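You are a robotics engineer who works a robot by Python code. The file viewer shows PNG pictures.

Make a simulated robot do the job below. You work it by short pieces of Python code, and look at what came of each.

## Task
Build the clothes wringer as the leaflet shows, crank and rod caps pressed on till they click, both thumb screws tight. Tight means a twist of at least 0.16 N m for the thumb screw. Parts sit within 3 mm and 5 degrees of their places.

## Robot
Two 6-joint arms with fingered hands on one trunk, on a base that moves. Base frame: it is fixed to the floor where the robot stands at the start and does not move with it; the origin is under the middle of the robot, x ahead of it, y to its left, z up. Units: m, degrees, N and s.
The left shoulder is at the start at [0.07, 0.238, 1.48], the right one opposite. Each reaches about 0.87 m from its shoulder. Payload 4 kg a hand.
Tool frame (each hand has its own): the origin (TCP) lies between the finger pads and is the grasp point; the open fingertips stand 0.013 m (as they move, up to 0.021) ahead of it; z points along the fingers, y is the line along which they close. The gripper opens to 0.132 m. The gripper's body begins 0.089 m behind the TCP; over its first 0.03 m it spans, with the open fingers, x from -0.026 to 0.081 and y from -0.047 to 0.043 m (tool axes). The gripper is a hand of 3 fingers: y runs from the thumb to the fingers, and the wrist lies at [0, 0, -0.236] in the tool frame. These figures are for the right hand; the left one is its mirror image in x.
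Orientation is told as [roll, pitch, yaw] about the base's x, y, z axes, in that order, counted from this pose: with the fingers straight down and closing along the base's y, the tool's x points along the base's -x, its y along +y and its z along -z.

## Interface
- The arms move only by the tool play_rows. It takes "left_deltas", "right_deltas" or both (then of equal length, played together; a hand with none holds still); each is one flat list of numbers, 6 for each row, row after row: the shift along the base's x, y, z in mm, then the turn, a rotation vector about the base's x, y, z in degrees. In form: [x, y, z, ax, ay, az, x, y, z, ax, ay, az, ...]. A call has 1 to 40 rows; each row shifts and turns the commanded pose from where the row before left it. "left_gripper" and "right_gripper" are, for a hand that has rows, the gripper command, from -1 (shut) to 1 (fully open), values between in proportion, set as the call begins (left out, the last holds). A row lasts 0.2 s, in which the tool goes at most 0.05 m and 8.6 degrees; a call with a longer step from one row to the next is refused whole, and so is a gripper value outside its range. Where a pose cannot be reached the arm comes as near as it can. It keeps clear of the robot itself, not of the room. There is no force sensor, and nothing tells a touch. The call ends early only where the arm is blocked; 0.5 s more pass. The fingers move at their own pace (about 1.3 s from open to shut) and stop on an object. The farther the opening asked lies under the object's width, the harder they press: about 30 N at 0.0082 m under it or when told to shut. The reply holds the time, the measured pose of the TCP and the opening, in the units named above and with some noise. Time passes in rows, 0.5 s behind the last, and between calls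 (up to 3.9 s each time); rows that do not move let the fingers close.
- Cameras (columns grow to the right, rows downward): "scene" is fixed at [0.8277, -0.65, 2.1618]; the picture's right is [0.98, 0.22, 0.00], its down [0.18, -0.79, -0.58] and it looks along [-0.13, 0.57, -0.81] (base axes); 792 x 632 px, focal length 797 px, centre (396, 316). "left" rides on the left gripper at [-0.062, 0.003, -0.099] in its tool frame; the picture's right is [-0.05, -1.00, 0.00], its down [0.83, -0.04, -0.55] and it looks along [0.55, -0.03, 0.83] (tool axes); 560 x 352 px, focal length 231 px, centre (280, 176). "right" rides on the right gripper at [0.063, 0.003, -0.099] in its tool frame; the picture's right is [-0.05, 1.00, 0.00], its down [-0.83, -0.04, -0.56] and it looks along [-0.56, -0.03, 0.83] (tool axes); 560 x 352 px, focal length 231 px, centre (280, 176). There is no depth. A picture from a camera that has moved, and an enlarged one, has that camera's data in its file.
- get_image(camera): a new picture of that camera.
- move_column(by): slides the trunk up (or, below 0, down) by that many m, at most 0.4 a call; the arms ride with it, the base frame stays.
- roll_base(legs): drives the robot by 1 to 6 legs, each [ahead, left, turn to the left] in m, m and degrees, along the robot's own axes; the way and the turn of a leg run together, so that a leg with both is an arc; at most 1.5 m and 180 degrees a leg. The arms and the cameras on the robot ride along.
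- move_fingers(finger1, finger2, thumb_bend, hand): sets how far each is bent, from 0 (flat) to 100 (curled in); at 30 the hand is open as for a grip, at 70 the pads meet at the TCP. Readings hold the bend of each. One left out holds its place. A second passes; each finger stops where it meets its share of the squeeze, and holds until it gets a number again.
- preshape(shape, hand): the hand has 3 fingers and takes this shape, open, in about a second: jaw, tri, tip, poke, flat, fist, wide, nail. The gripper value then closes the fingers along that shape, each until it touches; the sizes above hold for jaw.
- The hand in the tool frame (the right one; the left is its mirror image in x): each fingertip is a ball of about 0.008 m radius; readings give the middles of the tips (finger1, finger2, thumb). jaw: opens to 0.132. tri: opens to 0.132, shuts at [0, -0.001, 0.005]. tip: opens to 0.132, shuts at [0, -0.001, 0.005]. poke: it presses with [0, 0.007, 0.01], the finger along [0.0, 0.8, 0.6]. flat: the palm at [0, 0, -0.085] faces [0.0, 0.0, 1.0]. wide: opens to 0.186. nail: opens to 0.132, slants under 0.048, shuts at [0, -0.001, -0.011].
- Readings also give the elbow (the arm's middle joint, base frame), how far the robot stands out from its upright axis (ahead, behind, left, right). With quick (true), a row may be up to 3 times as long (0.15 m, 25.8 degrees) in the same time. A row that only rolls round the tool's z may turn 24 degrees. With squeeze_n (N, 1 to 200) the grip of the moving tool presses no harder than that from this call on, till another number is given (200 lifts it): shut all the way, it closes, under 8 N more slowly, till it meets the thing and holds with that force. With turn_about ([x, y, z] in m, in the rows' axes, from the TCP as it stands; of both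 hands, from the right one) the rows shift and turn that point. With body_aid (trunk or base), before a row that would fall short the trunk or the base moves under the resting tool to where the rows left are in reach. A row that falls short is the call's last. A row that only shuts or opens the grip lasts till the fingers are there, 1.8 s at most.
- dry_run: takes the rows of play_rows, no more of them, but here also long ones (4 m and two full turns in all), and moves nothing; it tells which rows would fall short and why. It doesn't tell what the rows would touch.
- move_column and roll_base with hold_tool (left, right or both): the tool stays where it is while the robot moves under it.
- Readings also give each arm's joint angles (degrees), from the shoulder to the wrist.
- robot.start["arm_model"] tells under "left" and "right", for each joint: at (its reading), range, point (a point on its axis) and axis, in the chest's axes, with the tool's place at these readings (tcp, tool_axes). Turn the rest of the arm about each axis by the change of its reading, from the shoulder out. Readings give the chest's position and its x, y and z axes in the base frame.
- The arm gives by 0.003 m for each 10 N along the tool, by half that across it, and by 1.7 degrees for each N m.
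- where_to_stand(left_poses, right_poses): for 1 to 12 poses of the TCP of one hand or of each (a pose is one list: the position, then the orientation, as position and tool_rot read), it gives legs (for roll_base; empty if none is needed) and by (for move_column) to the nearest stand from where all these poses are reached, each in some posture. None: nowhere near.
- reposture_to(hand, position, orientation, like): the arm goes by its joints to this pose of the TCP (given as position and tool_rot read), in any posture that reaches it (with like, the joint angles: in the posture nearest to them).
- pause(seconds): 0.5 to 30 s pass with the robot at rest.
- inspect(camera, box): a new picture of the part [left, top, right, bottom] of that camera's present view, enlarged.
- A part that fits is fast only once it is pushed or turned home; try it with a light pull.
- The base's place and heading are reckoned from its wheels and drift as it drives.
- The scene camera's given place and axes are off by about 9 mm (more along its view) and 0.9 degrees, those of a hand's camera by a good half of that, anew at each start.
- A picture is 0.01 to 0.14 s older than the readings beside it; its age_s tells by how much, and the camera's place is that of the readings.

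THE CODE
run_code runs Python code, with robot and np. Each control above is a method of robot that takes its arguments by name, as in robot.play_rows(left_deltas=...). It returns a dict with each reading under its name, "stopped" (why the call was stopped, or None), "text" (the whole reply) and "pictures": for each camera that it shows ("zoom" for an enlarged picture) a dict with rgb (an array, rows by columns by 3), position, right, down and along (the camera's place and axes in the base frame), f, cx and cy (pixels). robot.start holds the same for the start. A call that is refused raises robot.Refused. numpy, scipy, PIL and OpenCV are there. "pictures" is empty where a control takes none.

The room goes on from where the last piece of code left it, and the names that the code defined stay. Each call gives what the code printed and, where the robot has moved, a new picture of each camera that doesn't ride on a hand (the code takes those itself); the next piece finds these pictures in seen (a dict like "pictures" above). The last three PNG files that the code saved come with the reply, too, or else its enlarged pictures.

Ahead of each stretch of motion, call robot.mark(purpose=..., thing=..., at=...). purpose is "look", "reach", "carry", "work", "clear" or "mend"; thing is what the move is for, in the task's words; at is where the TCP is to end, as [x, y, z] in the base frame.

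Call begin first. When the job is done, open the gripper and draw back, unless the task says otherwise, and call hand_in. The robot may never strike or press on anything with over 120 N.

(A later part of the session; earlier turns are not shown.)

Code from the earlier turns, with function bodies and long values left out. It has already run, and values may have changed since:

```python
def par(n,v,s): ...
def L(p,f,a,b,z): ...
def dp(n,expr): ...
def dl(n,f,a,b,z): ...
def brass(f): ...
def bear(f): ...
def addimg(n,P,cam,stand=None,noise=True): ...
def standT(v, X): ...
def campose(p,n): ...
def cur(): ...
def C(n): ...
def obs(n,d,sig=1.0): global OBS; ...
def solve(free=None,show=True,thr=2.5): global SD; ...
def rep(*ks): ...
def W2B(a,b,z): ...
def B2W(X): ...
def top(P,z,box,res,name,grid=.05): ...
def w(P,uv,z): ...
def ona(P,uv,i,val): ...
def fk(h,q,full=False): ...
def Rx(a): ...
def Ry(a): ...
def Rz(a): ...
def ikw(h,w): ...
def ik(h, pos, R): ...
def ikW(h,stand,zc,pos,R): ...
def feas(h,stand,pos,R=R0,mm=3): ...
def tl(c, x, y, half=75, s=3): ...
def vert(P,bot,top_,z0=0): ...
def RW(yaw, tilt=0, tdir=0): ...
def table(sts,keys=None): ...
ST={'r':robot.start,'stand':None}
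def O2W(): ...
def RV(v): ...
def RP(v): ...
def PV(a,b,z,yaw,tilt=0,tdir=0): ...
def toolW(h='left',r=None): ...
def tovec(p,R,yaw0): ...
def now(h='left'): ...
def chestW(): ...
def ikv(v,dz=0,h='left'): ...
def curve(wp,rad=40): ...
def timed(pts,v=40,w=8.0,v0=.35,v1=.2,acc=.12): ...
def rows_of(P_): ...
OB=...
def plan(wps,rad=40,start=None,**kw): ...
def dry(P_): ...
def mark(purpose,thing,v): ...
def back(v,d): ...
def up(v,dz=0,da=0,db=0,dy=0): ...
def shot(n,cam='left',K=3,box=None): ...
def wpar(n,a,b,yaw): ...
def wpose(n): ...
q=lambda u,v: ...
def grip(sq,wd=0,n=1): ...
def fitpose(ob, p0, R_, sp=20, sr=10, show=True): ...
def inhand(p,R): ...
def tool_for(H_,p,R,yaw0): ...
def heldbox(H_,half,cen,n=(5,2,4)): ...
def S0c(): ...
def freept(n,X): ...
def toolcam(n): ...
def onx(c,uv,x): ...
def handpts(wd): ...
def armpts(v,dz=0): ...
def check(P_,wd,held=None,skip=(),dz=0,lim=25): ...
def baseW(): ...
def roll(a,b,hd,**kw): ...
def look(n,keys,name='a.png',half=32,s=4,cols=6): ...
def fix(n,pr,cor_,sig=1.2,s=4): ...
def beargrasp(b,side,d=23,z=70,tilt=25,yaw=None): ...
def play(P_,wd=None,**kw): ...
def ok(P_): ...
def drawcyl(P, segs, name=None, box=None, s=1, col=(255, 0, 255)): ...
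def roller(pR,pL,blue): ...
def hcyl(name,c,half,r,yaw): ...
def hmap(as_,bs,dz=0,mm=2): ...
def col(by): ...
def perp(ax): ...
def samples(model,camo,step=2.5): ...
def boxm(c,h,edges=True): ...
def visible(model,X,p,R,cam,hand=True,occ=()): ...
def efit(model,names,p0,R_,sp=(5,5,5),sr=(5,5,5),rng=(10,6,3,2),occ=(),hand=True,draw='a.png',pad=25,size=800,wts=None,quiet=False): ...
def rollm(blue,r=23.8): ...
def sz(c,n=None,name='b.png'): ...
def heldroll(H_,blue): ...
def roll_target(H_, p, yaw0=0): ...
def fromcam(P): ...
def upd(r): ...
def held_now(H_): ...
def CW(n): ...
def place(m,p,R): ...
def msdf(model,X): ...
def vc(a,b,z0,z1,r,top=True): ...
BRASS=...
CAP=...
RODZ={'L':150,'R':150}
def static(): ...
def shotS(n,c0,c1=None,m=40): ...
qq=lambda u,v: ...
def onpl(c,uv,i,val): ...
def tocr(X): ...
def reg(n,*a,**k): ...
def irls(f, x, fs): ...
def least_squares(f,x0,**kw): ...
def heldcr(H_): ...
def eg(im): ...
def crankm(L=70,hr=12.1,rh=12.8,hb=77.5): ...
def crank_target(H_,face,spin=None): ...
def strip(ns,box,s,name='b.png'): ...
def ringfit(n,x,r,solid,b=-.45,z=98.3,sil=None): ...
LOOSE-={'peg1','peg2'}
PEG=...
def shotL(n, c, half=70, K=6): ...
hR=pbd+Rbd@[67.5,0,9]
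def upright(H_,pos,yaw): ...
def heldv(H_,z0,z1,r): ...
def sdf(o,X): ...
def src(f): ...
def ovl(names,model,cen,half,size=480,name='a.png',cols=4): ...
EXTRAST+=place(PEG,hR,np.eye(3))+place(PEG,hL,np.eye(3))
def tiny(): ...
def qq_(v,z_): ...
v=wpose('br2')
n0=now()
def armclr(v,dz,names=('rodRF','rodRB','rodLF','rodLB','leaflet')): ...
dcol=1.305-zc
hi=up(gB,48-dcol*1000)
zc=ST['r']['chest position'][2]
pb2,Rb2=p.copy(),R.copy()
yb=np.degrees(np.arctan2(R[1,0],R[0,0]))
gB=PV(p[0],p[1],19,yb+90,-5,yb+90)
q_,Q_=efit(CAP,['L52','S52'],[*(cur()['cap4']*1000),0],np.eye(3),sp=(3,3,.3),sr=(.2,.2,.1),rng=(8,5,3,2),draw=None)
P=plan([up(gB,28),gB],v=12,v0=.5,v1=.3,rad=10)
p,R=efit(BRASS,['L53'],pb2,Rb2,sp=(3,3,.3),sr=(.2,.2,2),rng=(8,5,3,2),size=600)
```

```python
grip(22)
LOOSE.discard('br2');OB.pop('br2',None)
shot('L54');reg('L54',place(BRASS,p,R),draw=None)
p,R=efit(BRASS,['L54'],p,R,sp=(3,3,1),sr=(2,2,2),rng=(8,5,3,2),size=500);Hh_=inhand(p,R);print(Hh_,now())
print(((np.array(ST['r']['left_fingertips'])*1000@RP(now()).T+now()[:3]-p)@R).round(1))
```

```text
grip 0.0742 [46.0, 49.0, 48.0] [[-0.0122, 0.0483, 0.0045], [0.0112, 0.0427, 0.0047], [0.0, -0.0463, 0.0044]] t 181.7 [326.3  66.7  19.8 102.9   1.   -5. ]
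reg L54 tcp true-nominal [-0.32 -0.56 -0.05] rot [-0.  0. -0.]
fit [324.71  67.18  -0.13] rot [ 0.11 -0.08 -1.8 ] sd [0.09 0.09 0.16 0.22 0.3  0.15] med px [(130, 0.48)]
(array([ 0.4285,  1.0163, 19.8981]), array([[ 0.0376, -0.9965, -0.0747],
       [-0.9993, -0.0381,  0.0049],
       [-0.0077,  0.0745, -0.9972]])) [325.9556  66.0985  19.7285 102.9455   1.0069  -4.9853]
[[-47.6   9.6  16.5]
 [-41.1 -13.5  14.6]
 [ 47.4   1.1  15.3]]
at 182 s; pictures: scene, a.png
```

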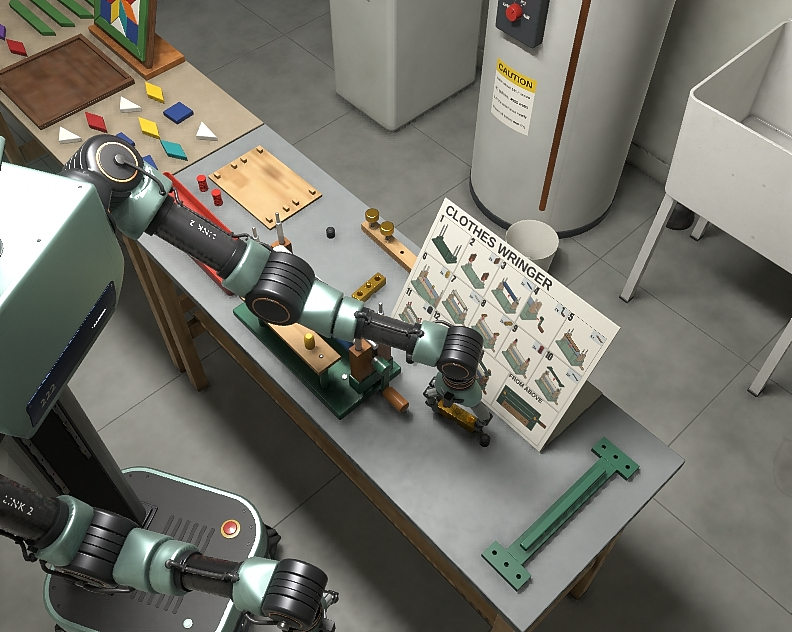

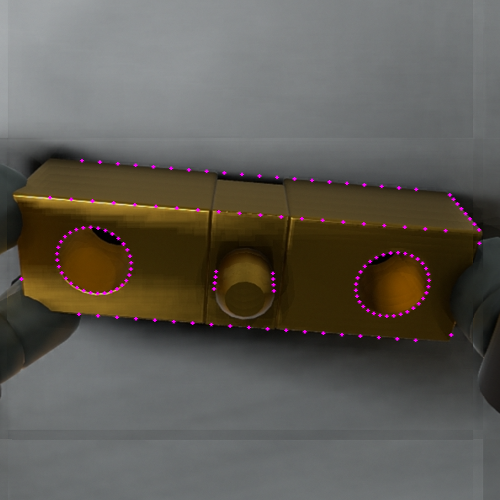

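```python
ovl(['L54'],place(BRASS,p,R),p+[0,0,15],75,size=900,name='a.png')
sz(p+[0,0,20],name='b.png')
for k in range(3):
    r=robot.get_image(camera='left');print(r.get('left_fingertips'),r.get('left_grip_width'),r.get('left_bend'))
```

```text
None None None
None None None
None None None
at 182 s; pictures: a.png, b.png
```

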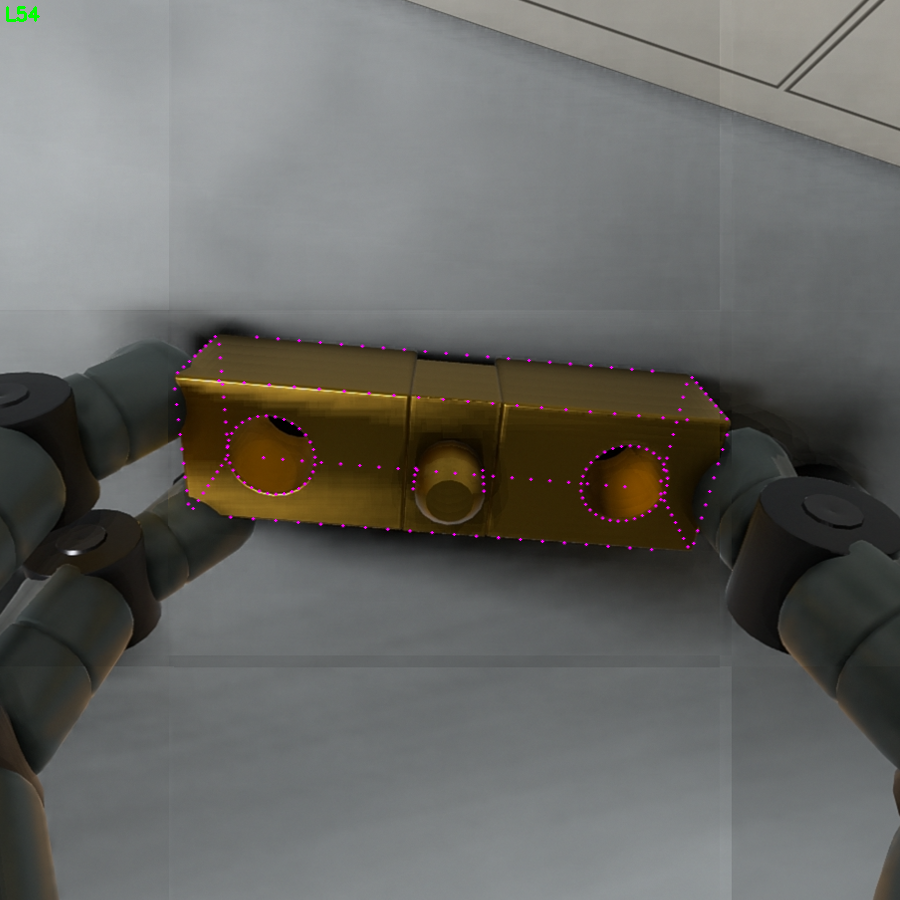

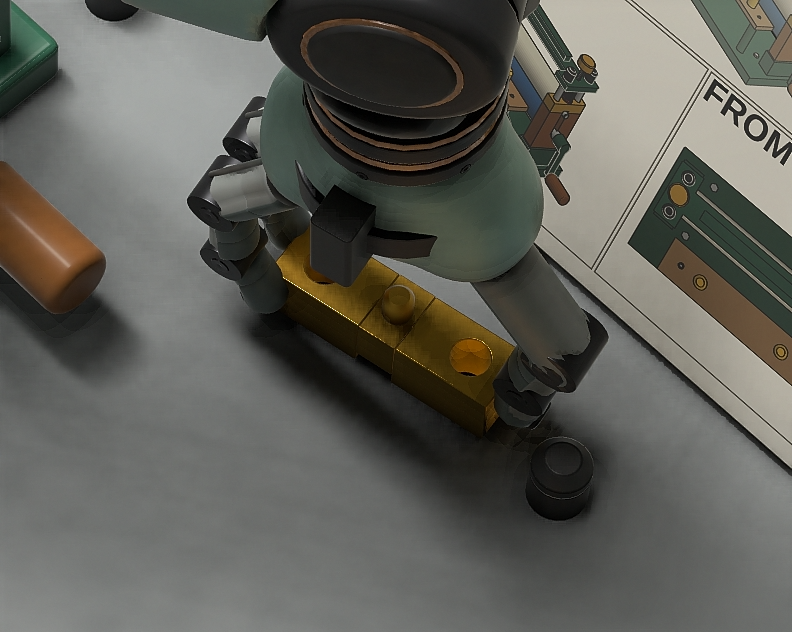

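```python
P=plan([up(now(),45)],v=14,v0=.25,v1=.6)
mark('carry','brass block',PV(150,0,170,0))
if ok(P):
    play(P)
    shot('L55');p_,R_=held_now(Hh_)
    p,R=efit(BRASS,['L55'],p_,R_,sp=(3,3,3),sr=(4,4,2),rng=(8,5,3,2),size=500);H2=inhand(p,R);print(H2[0]-Hh_[0],ST['r']['left_fingertips'],R[:,2])
```

```text
at [322.7  66.   64.6 103.    1.   -4.9] err [-3.3 -0.1 -0.1  0.   0.   0.1] grip 0.0742 t 183.1 zc 1.3073
fit [321.4   66.91  44.42] rot [-1.16 -0.25  0.04] sd [0.1  0.09 0.16 0.22 0.31 0.14] med px [(126, 0.51)]
[0.2016 0.0861 0.3345] [[-0.0122, 0.0483, 0.0045], [0.0112, 0.0427, 0.0047], [0.0, -0.0463, 0.0044]] [-0.0077  0.0062  1.    ]
at 183 s; pictures: scene, a.png
```

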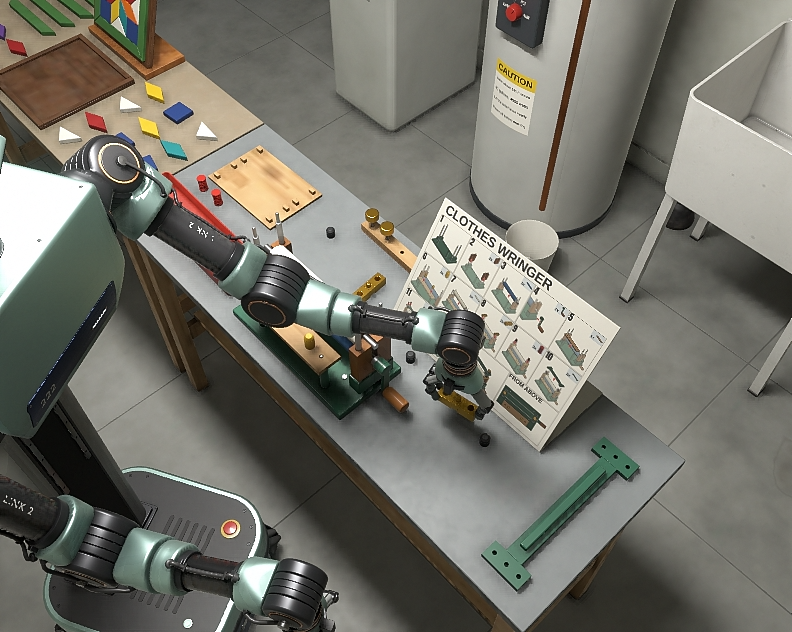

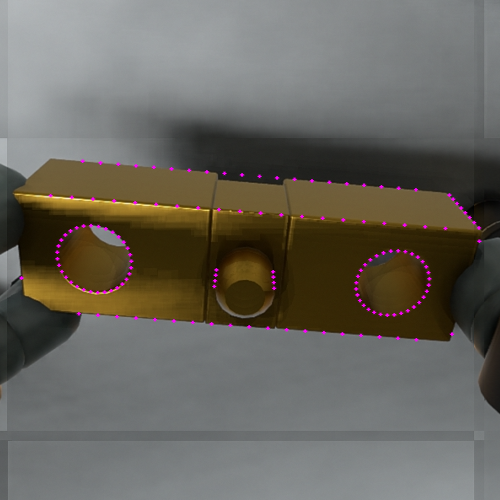

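```python
Hh_=H2;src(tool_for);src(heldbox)
zc=ST['r']['chest position'][2];dcol=1.493-zc
Rt_=Rz(-90);t1=tool_for(Hh_,np.array([150,0,242.5]),Rt_,0);print(t1)
held=heldbox(Hh_,np.array([42,12,11]),np.array([0,0,11]))
n1=up(now(),dcol*1000)
wm=(n1+t1)/2;wm[2]=t1[2]+12
P=plan([wm,up(t1,12,da=8),t1],start=n1,rad=30);print(P.round(0));check(P,84,held,dz=dcol);tiny()
```

```text
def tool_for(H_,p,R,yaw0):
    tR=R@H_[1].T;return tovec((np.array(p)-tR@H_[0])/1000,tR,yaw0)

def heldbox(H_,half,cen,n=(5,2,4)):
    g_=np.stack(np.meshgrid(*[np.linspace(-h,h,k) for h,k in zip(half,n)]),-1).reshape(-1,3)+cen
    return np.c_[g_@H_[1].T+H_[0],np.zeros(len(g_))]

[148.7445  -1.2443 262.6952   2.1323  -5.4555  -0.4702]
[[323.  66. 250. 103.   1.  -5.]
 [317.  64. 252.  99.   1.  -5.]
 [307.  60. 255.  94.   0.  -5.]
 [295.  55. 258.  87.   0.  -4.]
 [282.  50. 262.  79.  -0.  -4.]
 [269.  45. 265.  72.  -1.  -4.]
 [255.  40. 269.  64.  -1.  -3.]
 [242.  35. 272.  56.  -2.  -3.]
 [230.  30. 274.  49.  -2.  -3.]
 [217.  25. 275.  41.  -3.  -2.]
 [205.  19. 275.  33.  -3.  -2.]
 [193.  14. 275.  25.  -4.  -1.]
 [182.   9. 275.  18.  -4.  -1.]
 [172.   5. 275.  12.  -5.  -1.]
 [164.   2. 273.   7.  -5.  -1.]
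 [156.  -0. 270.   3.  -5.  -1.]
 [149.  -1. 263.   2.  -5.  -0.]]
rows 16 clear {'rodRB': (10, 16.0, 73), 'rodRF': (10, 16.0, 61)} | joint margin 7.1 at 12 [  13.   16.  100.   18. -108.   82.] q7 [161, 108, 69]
at 183 s; pictures: a.png
```

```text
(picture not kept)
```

```python
col(dcol)
t1=tool_for(Hh_,np.array([150,0,243.5]),Rt_,0)
wm=(now()+t1)/2;wm[2]=t1[2]+11
P=plan([wm,up(t1,10,da=8),t1],rad=30)
if ok(P):
    play(P)
    shot('L56');shotS('S56',(150,-40,200),(150,40,270),m=25)
    reg('L56',place(BRASS,*held_now(Hh_)),draw='b.png')
    p,R=efit(BRASS,['L56','S56'],*held_now(Hh_),sp=(3,3,3),sr=(2,2,2),rng=(8,5,3,2),size=600);print(p,R[:,2],p+28*R[:,0],p-28*R[:,0],inhand(p,R)[0]-Hh_[0])
```

```text
col 0.1857 [323.7  65.3 248.2 102.9   1.1  -4.8] zc 1.4897 t 186.0
at [150.7  -1.1 264.9   2.2  -5.8  -0.5] err [ 1.9  0.2  1.2  0.  -0.4 -0. ] grip 0.074 t 190.3 zc 1.4908
reg L56 tcp true-nominal [0.27 0.41 0.11] rot [ 0.05  0.07 -0.03]
fit [152.39   0.63 244.64] rot [ 0.22 -0.22 -0.31] sd [0.08 0.07 0.11 0.24 0.2  0.11] med px [(137, 0.28), (127, 0.73)]
[152.3853   0.6276 244.6387] [-0.0093 -0.0046  0.9999] [152.2441 -27.3718 244.5077] [152.5264  28.6269 244.7698] [-0.0564 -0.0007  0.1494]
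at 190 s; pictures: scene, b.png, a.png
```

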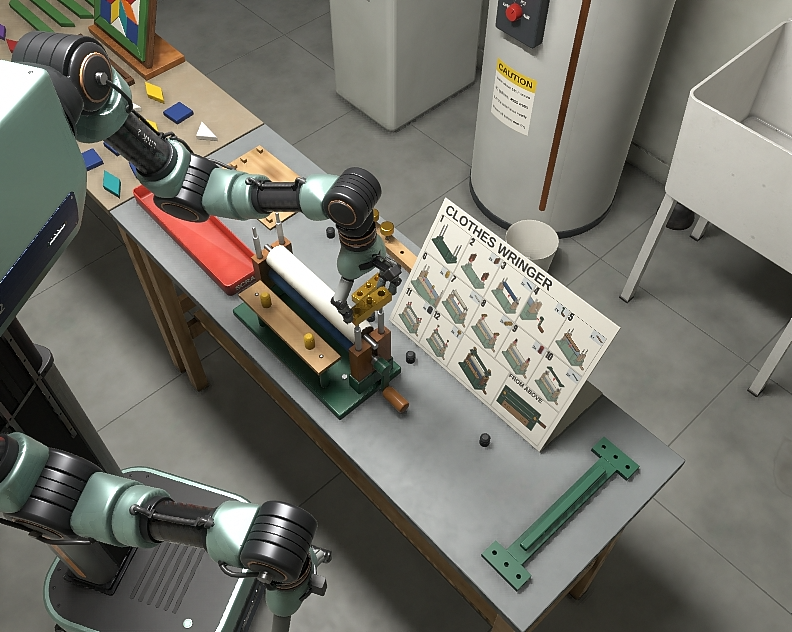

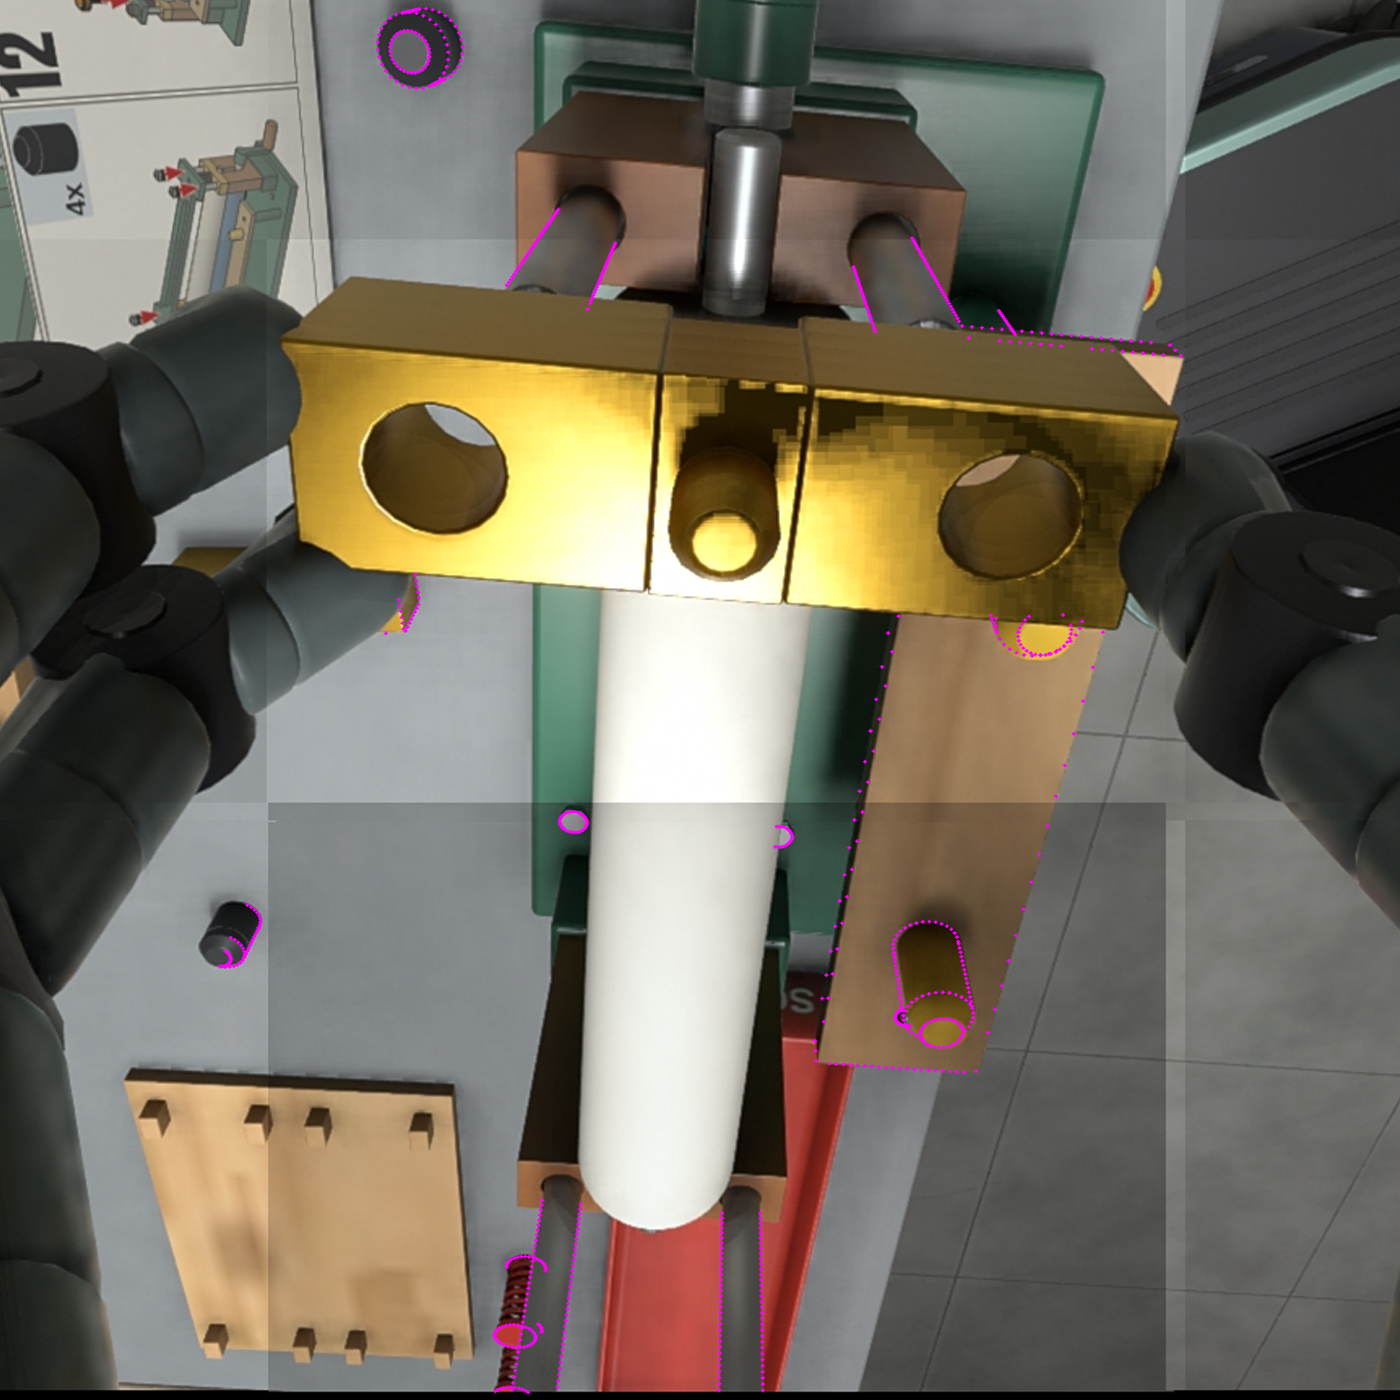

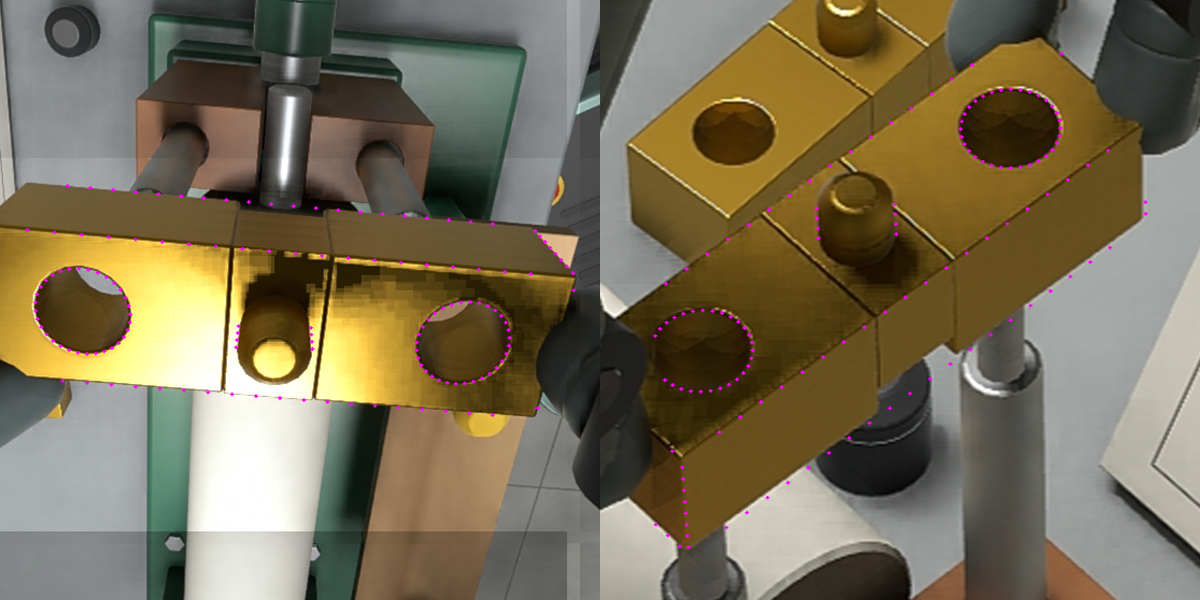

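```python
Hh_=inhand(p,R)
t1=tool_for(Hh_,np.array([150,0,240.]),Rt_,0);t2=tool_for(Hh_,np.array([150,0,213.5]),Rt_,0)
P=np.vstack([now(),plan([t2],start=t1,v=7,v0=.6,v1=.4)]);print(P.round(1))
if ok(P):
    play(P)
    shot('L57');shotS('S57',(150,-40,170),(150,40,240),m=25)
    reg('L57',place(BRASS,*held_now(Hh_)),draw=None)
    p,R=efit(BRASS,['L57','S57'],*held_now(Hh_),sp=(3,3,3),sr=(2,2,2),rng=(8,5,3,2),size=500);print(p,R[:,2],p+28*R[:,0],p-28*R[:,0],inhand(p,R)[0]-Hh_[0])
```

```text
[[150.9  -0.6 265.    2.2  -5.8  -0.5]
 [148.8  -1.2 260.3   2.5  -5.2  -0.3]
 [148.8  -1.2 256.2   2.5  -5.2  -0.3]
 [148.8  -1.2 250.7   2.5  -5.2  -0.3]
 [148.8  -1.2 245.1   2.5  -5.2  -0.3]
 [148.8  -1.2 240.5   2.5  -5.2  -0.3]
 [148.8  -1.2 236.7   2.5  -5.2  -0.3]
 [148.8  -1.2 233.8   2.5  -5.2  -0.3]]
at [148.2  -3.1 234.7   2.3  -5.2   0.1] err [-0.6 -1.9  0.9 -0.2 -0.   0.3] grip 0.074 t 192.1 zc 1.4908
reg L57 tcp true-nominal [ 1.05  0.99 -0.62] rot [ 0.08 -0.01 -0.07]
fit [150.51  -1.06 213.77] rot [ 0.01 -0.07 -0.02] sd [0.1  0.07 0.12 0.24 0.22 0.12] med px [(131, 0.5), (128, 0.95)]
[150.5128  -1.0581 213.7689] [-0.0014  0.0042  1.    ] [150.3832 -29.0576 213.887 ] [150.6423  26.9413 213.6508] [-0.0205 -0.0284  0.0067]
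at 192 s; pictures: scene, a.png
```

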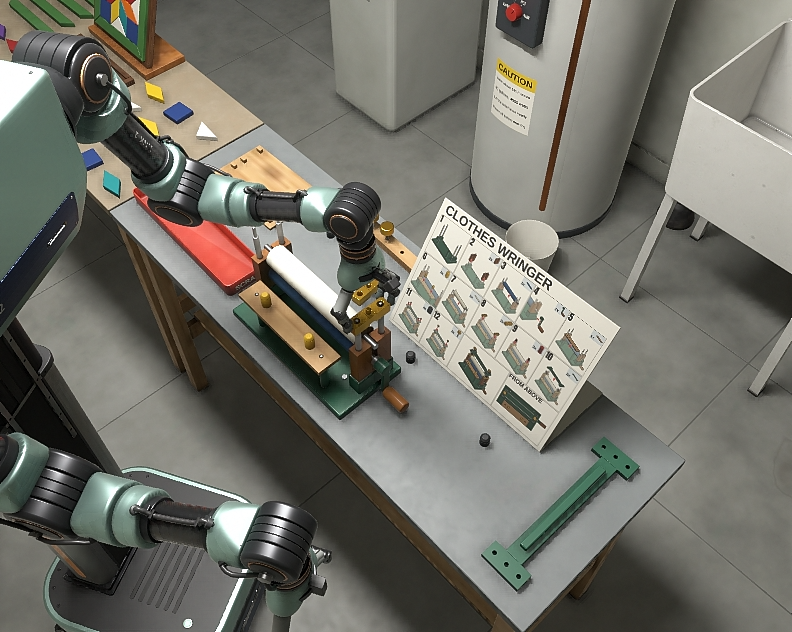

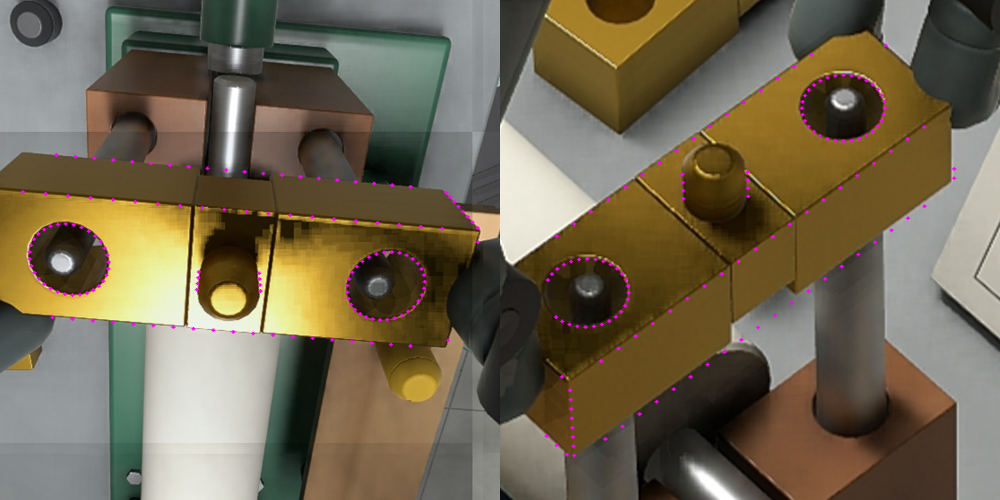

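```python
Hh_=inhand(p,R)
t1=tool_for(Hh_,np.array([150,0,212.5]),Rt_,0);t2=tool_for(Hh_,np.array([150,0,203.5]),Rt_,0)
P=np.vstack([now(),np.linspace(t1,t2,4)]);
if ok(P):
    play(P)
    shot('L58');reg('L58',place(BRASS,*held_now(Hh_)),draw=None)
    p,R=efit(BRASS,['L58'],*held_now(Hh_),sp=(3,3,3),sr=(2,2,2),rng=(8,5,3,2),size=400);print(p,R[:,2],p+28*R[:,0],p-28*R[:,0],inhand(p,R)[0]-Hh_[0])
    if p[2]<206.5 and abs(R[2,2])>.999:
        Hh_=inhand(p,R);t3=tool_for(Hh_,np.array([150,0,148.8]),Rt_,0)
        P=plan([t3],v=11,v0=.6,v1=.2);print(P[:,2].round(1));check(P,80,skip=('bR','whiteshaft'))
        if ok(P):
            play(P)
            shot('L59');shotS('S59',(150,-40,140),(150,40,200),m=25);reg('L59',place(BRASS,*held_now(Hh_)),draw=None)
            p,R=efit(BRASS,['L59','S59'],*held_now(Hh_),sp=(3,3,3),sr=(2,2,2),rng=(8,5,3,2),size=600);print(p,R[:,2],p+28*R[:,0],p-28*R[:,0],inhand(p,R)[0]-Hh_[0])
```

```text
at [148.4   0.6 223.1   2.7  -4.9  -0.3] err [-0.4  1.8 -0.8  0.3  0.2 -0. ] grip 0.074 t 193.2 zc 1.4908
reg L58 tcp true-nominal [-0.09 -1.05 -0.11] rot [ 0.06  0.05 -0.04]
fit [149.35   0.77 202.14] rot [ 0.02 -0.01  0.05] sd [0.1  0.1  0.17 0.33 0.23 0.15] med px [(133, 0.59)]
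[149.3538   0.7678 202.1417] [ 0.0047 -0.0015  1.    ] [149.4821 -27.2319 202.0997] [149.2254  28.7675 202.1837] [0.1209 0.0247 0.4804]
[223.  215.1 204.8 194.1 185.  177.9 172.8 169.6]
rows 7 clear {'rodRF': (1, 7.0, 33), 'rodRB': (-2, 7.0, 21), 'white': (16, 7.0, 0)} | joint margin 15.2 at 0 [   5.   18.  100.   21. -100.   67.] q7 [67, 64, 63]
at [147.6  -1.2 169.5   2.1  -5.3  -0.4] err [-1.3 -0.  -0.1 -0.3 -0.1 -0.2] grip 0.074 t 195.0 zc 1.4908
reg L59 tcp true-nominal [ 0.07 -0.31  1.04] rot [ 0.05 -0.02 -0.04]
fit [148.87  -0.41 149.55] rot [-0.65  0.34  0.03] sd [0.09 0.09 0.15 0.27 0.22 0.12] med px [(112, 0.52), (109, 0.52)]
[148.8689  -0.4121 149.5497] [0.0039 0.007  1.    ] [148.7344 -28.4111 149.7462] [149.0033  27.5869 149.3532] [-0.0092 -0.1785  0.1501]
at 195 s; pictures: scene, a.png
```

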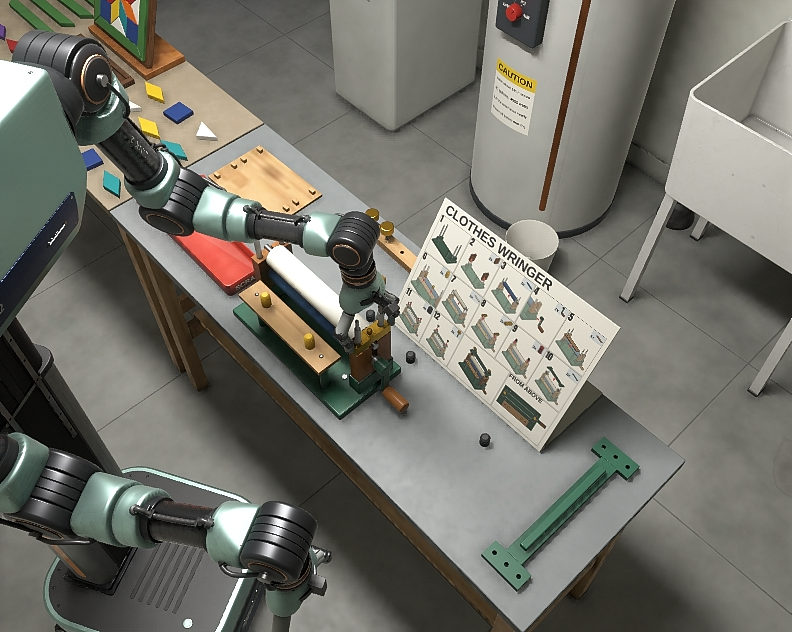

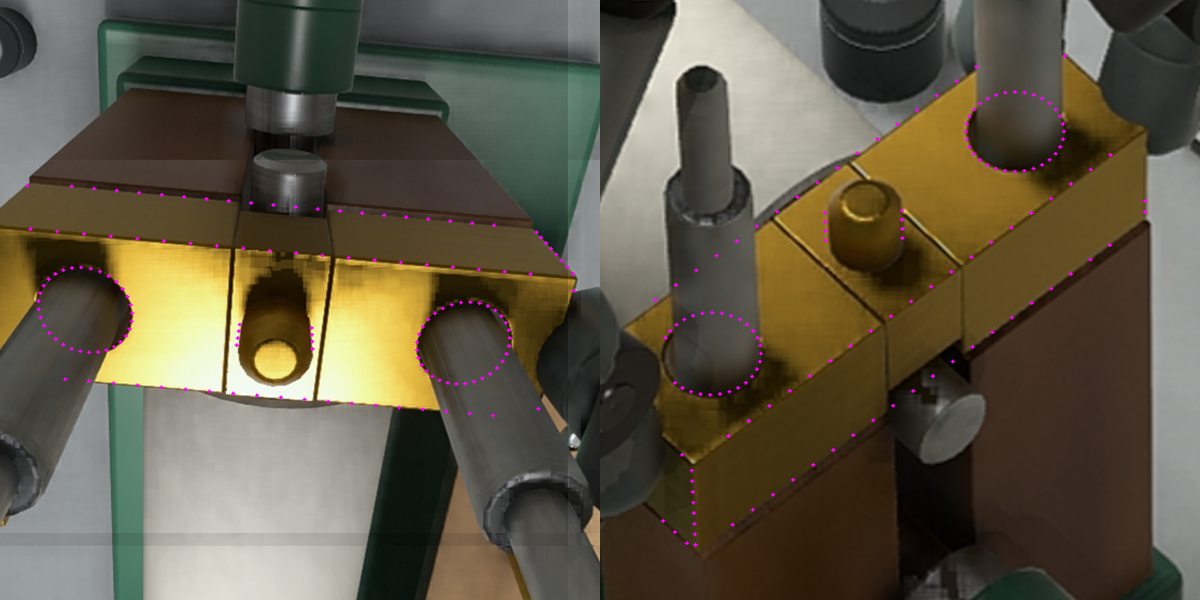

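```python
pbR,RbR=p.copy(),R.copy()
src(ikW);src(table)
def rng_(st,v,mm=3):
    zs=[]
    for z_ in np.arange(1.15,1.4951,.005):
        q,m=ikW('left',st,z_,v[:3]/1000,RP(v))
        if q is not None and m>mm and not(q[1]<-8 and q[0]<22): zs.append(z_)
    return '%.2f-%.2f'%(min(zs),max(zs)) if zs else '    .    '
PS={'br1':PV(-24,148,19,5),'L275':PV(-150,0,275,0),'L169':PV(-150,0,169,0),'sp1':PV(-531,66,22,0),'sp2':PV(-466,65,22,0),'R240':PV(150,0,240,0),'R195':PV(150,0,195,0),'LF':PV(-150,-28,270,0)}
print(' '*20,' '.join('%9s'%k for k in PS))
for a0 in (-.18,-.21,-.24,-.27,-.3):
    for hd in (30,35,40):
        print('%6.2f %6.3f %4d  '%(a0,-.5,hd),' '.join(rng_((a0,-.5,hd),v) for v in PS.values()))
tiny()
```

```text
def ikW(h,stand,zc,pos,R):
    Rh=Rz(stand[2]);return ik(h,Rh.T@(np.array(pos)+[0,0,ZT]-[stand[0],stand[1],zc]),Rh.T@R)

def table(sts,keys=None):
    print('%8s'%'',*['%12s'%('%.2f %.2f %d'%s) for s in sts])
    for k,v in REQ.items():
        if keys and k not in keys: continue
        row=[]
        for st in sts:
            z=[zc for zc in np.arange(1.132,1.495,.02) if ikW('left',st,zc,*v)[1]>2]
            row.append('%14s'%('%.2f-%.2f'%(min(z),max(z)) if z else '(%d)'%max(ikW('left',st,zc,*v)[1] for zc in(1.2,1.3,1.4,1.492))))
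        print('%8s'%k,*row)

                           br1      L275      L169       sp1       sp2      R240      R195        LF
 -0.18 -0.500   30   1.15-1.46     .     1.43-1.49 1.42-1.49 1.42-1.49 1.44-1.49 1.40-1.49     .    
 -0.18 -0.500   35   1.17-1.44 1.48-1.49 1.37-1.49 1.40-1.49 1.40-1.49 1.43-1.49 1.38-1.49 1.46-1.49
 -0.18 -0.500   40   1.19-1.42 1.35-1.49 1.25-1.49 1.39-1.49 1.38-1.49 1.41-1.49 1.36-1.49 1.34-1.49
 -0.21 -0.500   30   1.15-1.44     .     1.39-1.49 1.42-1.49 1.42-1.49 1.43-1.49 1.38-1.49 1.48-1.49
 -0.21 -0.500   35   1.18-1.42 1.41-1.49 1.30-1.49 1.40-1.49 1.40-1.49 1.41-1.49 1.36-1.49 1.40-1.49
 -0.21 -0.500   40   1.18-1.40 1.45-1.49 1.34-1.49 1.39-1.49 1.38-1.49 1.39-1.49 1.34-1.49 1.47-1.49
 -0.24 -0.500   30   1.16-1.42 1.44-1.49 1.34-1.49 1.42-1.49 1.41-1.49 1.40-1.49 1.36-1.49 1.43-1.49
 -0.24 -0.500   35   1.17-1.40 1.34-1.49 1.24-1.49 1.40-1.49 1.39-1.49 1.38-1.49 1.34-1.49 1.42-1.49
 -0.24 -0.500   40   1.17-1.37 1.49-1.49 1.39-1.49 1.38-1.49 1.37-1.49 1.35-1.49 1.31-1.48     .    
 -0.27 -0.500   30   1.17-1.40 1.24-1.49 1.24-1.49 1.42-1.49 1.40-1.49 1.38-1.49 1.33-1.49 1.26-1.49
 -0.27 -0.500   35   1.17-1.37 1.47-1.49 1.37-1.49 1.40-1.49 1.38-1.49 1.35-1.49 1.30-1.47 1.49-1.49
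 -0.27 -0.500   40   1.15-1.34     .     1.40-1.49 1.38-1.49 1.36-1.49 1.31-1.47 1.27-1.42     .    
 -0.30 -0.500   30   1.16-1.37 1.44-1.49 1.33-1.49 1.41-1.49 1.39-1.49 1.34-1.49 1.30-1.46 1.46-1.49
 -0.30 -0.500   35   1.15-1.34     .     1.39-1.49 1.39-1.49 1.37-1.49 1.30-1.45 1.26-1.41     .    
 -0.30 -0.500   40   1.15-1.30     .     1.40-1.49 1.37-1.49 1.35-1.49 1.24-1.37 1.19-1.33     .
at 195 s; pictures: a.png
```

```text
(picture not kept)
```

```python
zc=ST['r']['chest position'][2]
OB['brR']=((150,0,160.5),(42,12,11),90);OB['pinR']=('c',150,0,5.3,171,181.2);RODZ['R']=172
v=wpose('br1')
for la,lb in((0,0),(0,-4),(-3,-4),(-5,0),(0,-7)):
    g_=PV(v[0],v[1],19,v[2]-90);g_[4:]=la,lb;print(la,lb,qq_(g_,zc),[ikW('left',(-.235,-.5,35),1.493,np.array([-.15,0,z/1000]),RP(np.r_[0,0,0,0,la,lb]))[1].round() for z in (169,275)])
gB=PV(v[0],v[1],19,v[2]-90);gB[4:]=0,-4;gB[:2]+=-RP(gB)[:2,2]*5
n0=now()
P=np.vstack([n0,plan([PV(147,0,235,2,-5,0),PV(100,25,262,3,-4,0),PV(20,105,215,4,-3,60),up(gB,100),up(gB,45)],start=n0,rad=40,v0=.3)]);print(P.round(0))
check(P[1:],94,skip=('brR',));print(ok(P));tiny()
```

```text
0 0 ([14.0, 30.0, 36.0, 35.0, -57.0, 37.0], 7) [np.float64(24.0), np.float64(12.0)]
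0 -4 ([9.0, 30.0, 43.0, 32.0, -56.0, 42.0], 14) [np.float64(25.0), np.float64(12.0)]
-3 -4 ([7.0, 31.0, 45.0, 37.0, -54.0, 40.0], 16) [np.float64(29.0), np.float64(18.0)]
-5 0 ([11.0, 32.0, 38.0, 43.0, -55.0, 33.0], 9) [np.float64(31.0), np.float64(23.0)]
0 -7 ([6.0, 29.0, 47.0, 29.0, -54.0, 46.0], 19) [np.float64(26.0), np.float64(12.0)]
[[148.  -1. 171.   2.  -5.  -0.]
 [148.  -1. 171.   2.  -5.  -0.]
 [147.  -1. 187.   2.  -5.  -0.]
 [146.   0. 213.   2.  -5.  -0.]
 [131.   8. 243.   2.  -5.  -0.]
 [100.  28. 255.   3.  -4.  -0.]
 [ 72.  53. 246.   3.  -3.  -1.]
 [ 46.  79. 230.   4.  -2.  -2.]
 [ 22. 102. 210.   4.  -2.  -3.]
 [  4. 120. 180.   4.  -1.  -3.]
 [-11. 135. 148.   5.  -0.  -4.]
 [-20. 144. 118.   5.  -0.  -4.]
 [-24. 147.  94.   5.  -0.  -4.]
 [-24. 148.  75.   5.   0.  -4.]
 [-24. 148.  64.   5.   0.  -4.]]
rows 13 clear {'bR': (10, 0.0, 0), 'rodRF': (2, 0.0, 33), 'rodRB': (-2, 0.0, 21), 'white': (23, 0.0, 0), 'br1': (20, 13.0, 24)} | joint margin 13.1 at 3 [   4.   23.  104.   26. -102.   69.] q7 [63, 69, 49]
True
at 195 s; pictures: scene, a.png
```

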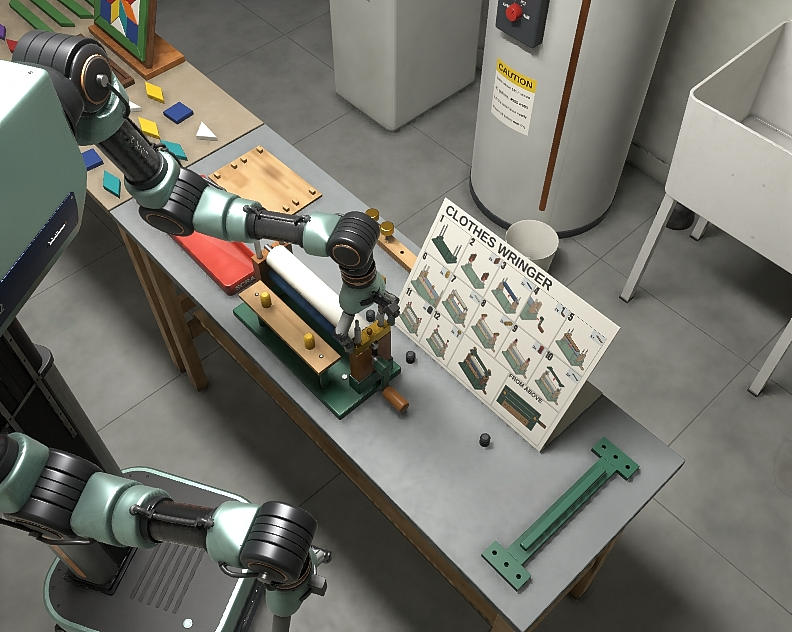

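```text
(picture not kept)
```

```python
gB=PV(v[0],v[1],19,v[2]-90);gB[4:]=-2,-1;gB[:2]+=-RP(gB)[:2,2]*5
P=np.vstack([n0,plan([PV(147,0,240,2,-5,0),PV(100,22,264,3,-4,0),PV(20,105,215,4,-3,30),up(gB,100),up(gB,38)],start=n0,rad=35,v0=.3)])
check(P[3:],94,skip=('brR',))
if ok(P):
    mark('clear','brass block',P[4]);play(P[:5],wd=94)
    mark('reach','second brass block',gB);play(P[4:])
    EXTRAST+=place(BRASS[:-3],pbR,RbR)
    shot('L60');shotS('S60',(-24,110,10),(-24,190,10),m=25)
    reg('L60',[],draw=None)
    p,R=efit(BRASS,['L60','S60'],[v[0],v[1],0],Rz(v[2]),sp=(3,3,.3),sr=(.2,.2,2),rng=(8,5,3,2),size=500);print(p,np.degrees(np.arctan2(R[1,0],R[0,0])),now())
```

```text
rows 12 clear {'rodRF': (10, 1.0, 24), 'rodRB': (10, 0.0, 17), 'br1': (16, 12.0, 24)} | joint margin 13.1 at 2 [   1.   30.  107.   33. -102.   72.] q7 [65, 66, 44]
at [136.2   3.8 240.    2.2  -5.2   0.1] err [-1.5 -0.5  0.  -0.  -0.3  0.1] grip 0.0959 t 197.1 zc 1.4897
at [-24.2 148.4  55.3   5.4  -2.2  -0.7] err [ 0.2  0.3 -1.7  0.1 -0.2  0.3] grip 0.0959 t 199.7 zc 1.4897
reg L60 tcp true-nominal [ 0.71 -0.13  0.6 ] rot [ 0.   -0.06 -0.07]
fit [-24.45 148.17  -0.74] rot [-0.02 -0.25 -0.  ] sd [0.08 0.06 0.12 0.19 0.22 0.1 ] med px [(165, 0.51), (166, 0.26)]
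[-24.4531 148.166   -0.743 ] 95.31996758106389 [-23.4632 148.2535  55.896    5.3359  -2.2553  -0.6548]
at 200 s; pictures: scene, a.png
```

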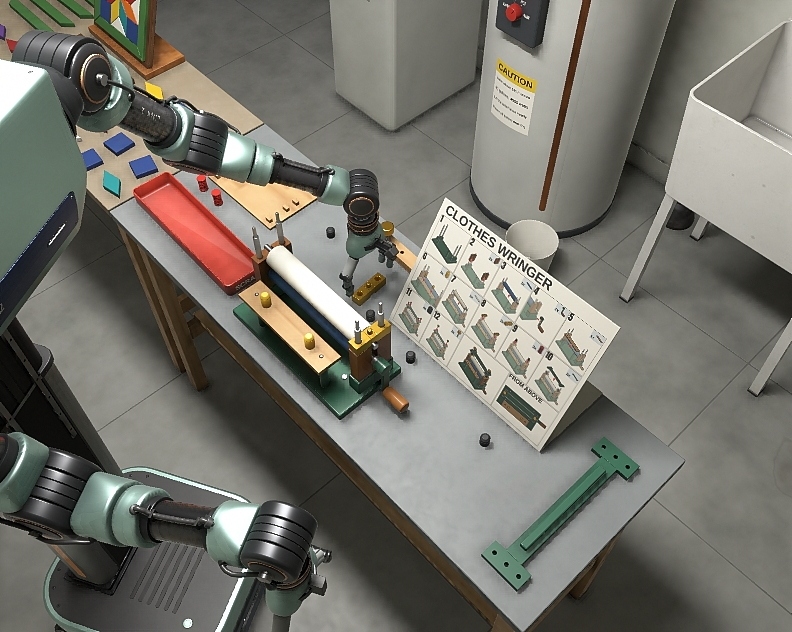

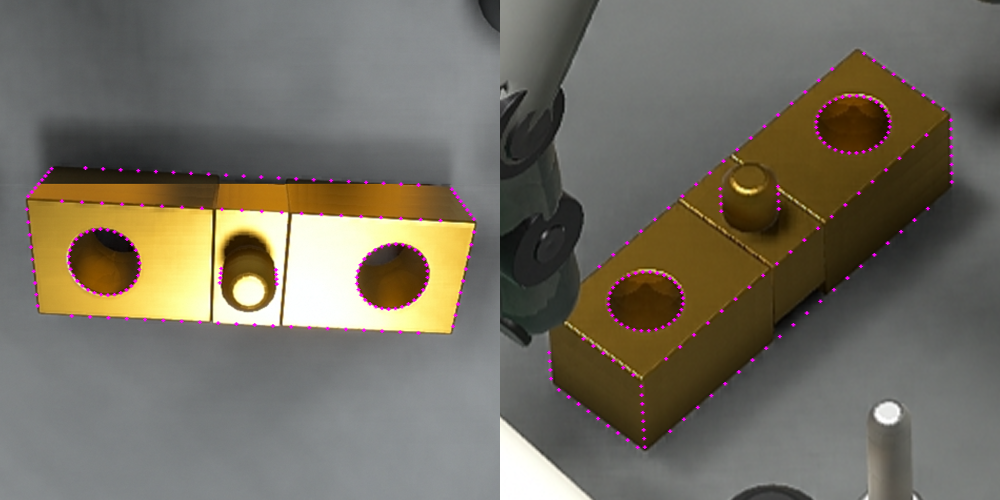

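```python
pb1,Rb1=p.copy(),R.copy()
gB=PV(p[0],p[1],18,v[2]-90);gB[4:]=-2,-1;gB[:2]+=-RP(gB)[:2,2]*5
P=plan([gB],v=11,v0=.5,v1=.3)
def tipsin(p,R): return ((np.array(ST['r']['left_fingertips'])*1000@RP(now()).T+now()[:3]-p)@R).round(1)
if ok(P):
    play(P)
    shot('L61');reg('L61',[],draw=None)
    p,R=efit(BRASS,['L61'],pb1,Rb1,sp=(3,3,.3),sr=(.2,.2,2),rng=(8,5,3,2),draw=None);T_=tipsin(p,R);print(T_)
    if abs(T_[0,1]+T_[1,1])/2<1.6 and T_[:,2].max()<18:
        grip(22);LOOSE.discard('br1');OB.pop('br1',None)
        shot('L62');reg('L62',place(BRASS,p,R),draw=None)
        p,R=efit(BRASS,['L62'],p,R,sp=(3,3,1),sr=(2,2,2),rng=(8,5,3,2),size=600,pad=150);Hh_=inhand(p,R);print(Hh_,tipsin(p,R))
    else: tiny()
```

```text
at [-25.  146.5  18.4   5.5  -1.9  -1. ] err [-0.4 -1.6  0.4  0.2  0.1  0. ] grip 0.0959 t 201.3 zc 1.4895
reg L61 tcp true-nominal [0.3  0.96 0.76] rot [-0.01 -0.04 -0.1 ]
fit [-24.51 148.31  -0.59] rot [ 0.35 -0.09 -0.13] sd [0.08 0.05 0.1  0.2  0.21 0.12] med px [(164, 0.52)]
[[ 54.7 -11.4  14.6]
 [ 54.4  12.5  14.6]
 [-56.7   0.3  16.1]]
grip 0.0791 [46.0, 48.0, 46.0] [[-0.0122, 0.0484, 0.0047], [0.0111, 0.0442, 0.0057], [0.0003, -0.0474, 0.0041]] t 202.6 [-25.5 146.1  18.3   5.6  -1.9  -0.9]
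reg L62 tcp true-nominal [0.23 0.84 0.64] rot [-0.01 -0.03 -0.08]
fit [-24.33 146.94  -0.76] rot [-0.2  -0.08  0.22] sd [0.08 0.07 0.13 0.23 0.22 0.13] med px [(147, 0.55)]
(array([-0.194 , -0.3511, 19.6827]), array([[-0.0011,  0.9996, -0.0272],
       [ 0.9999,  0.0014,  0.0112],
       [ 0.0112, -0.0272, -0.9996]])) [[ 48.6 -11.5  15.8]
 [ 44.4  11.7  14.2]
 [-47.2   0.9  15. ]]
at 203 s; pictures: scene, a.png
```

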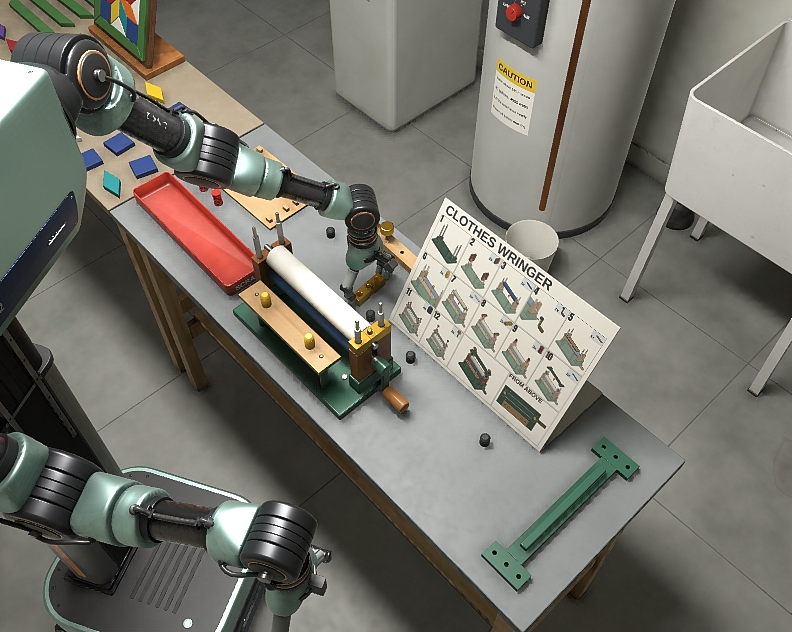

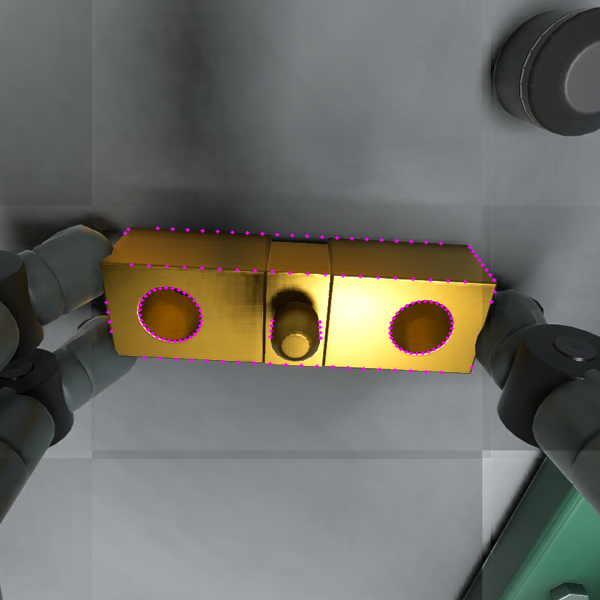

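```python
STA=(-.235,-.5,35.);s0=baseW();dh=STA[2]-s0[2]
Rt_=Rz(90);tf=tool_for(Hh_,np.array([-150,0,256.]),Rt_,0);print(tf)
pre=tf.copy();pre[:2]=s0[:2]*1000+(Rz(-dh)@np.r_[tf[:2]-np.array(STA[:2])*1000,0])[:2];pre[3]-=dh;print(pre)
held=heldbox(Hh_,np.array([42,12,11]),np.array([0,0,11]))
n0=now();P=plan([up(n0,90),PV(5,95,235,0,-2,0),pre],rad=60,v0=.2);check(P,84,held);print(P.round(0))
mark('carry','second brass block',PV(-150,0,170,0))
if ok(P):
    play(P)
    shot('L63');reg('L63',place(BRASS,*held_now(Hh_)),draw=None)
    p,R=efit(BRASS,['L63'],*held_now(Hh_),sp=(3,3,3),sr=(2,2,2),rng=(8,5,3,2),draw=None);H2=inhand(p,R);print(H2[0]-Hh_[0],p)
    q_,Q_=efit(PEG,['L63','S50'],hR,np.eye(3),sp=(3,3,3),sr=(2,2,.1),rng=(5,3,2),draw='b.png',size=400);print(q_-hR)
    if np.linalg.norm(H2[0]-Hh_[0])<2 and p[2]>250:
        Hh_=H2;roll(*STA)
        shot('L64');shotS('S64',(-150,-40,200),(-150,40,280),m=30)
        ovl(['L64','S64'],static()+place(BRASS,*held_now(Hh_)),(-150,0,230),90,size=700)
```

```text
[-150.7305    0.1297  275.6728    0.069    -1.5608   -0.6439]
[ 35.7966 -12.8086 275.6728  -5.2066  -1.5608  -0.6439]
rows 12 clear {'table': (-1, 0.0, 69)} | joint margin 11.9 at 0 [ 10.  31.  41.  37. -56.  38.] q7 [38, 64, 78]
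[[-25. 147.  19.   5.  -2.  -1.]
 [-25. 147.  31.   5.  -2.  -1.]
 [-25. 147.  52.   5.  -2.  -1.]
 [-24. 145.  83.   5.  -2.  -1.]
 [-20. 139. 120.   5.  -2.  -1.]
 [-14. 127. 156.   3.  -2.  -1.]
 [ -5. 113. 191.   2.  -2.  -0.]
 [  4.  91. 222.   0.  -2.  -0.]
 [ 14.  63. 245.  -1.  -2.  -0.]
 [ 22.  36. 257.  -3.  -2.  -0.]
 [ 28.  13. 266.  -4.  -2.  -0.]
 [ 33.  -3. 272.  -5.  -2.  -1.]
 [ 36. -13. 276.  -5.  -2.  -1.]]
at [ 34.1 -12.4 275.2  -5.2  -1.7  -0.9] err [-1.7  0.4 -0.4  0.  -0.1 -0.3] grip 0.0739 t 205.4 zc 1.4895
reg L63 tcp true-nominal [ 0.87  0.54 -0.02] rot [0.07 0.08 0.09]
fit [ 36.38 -10.84 255.31] rot [-0.37  0.44 -1.16] sd [0.1  0.07 0.13 0.26 0.22 0.15] med px [(137, 0.48)]
[-0.6344  1.0975  0.2542] [ 36.3757 -10.8389 255.3136]
fit [ 66.26 -77.92 117.88] rot [ 0.06  0.34 -0.  ] sd [0.09 0.1  0.15 0.25 0.25 0.33] med px [(109, 0.51), (112, 0.47)]
[-0.7554 -0.1373  0.8685]
base [-0.0941 -0.5031 29.7244] -> [-0.2257 -0.4957 35.2244] hand [-153.8    1.9  275.3    0.4   -1.6   -1.1] t 207.4
at 207 s; pictures: scene, b.png, a.png
```

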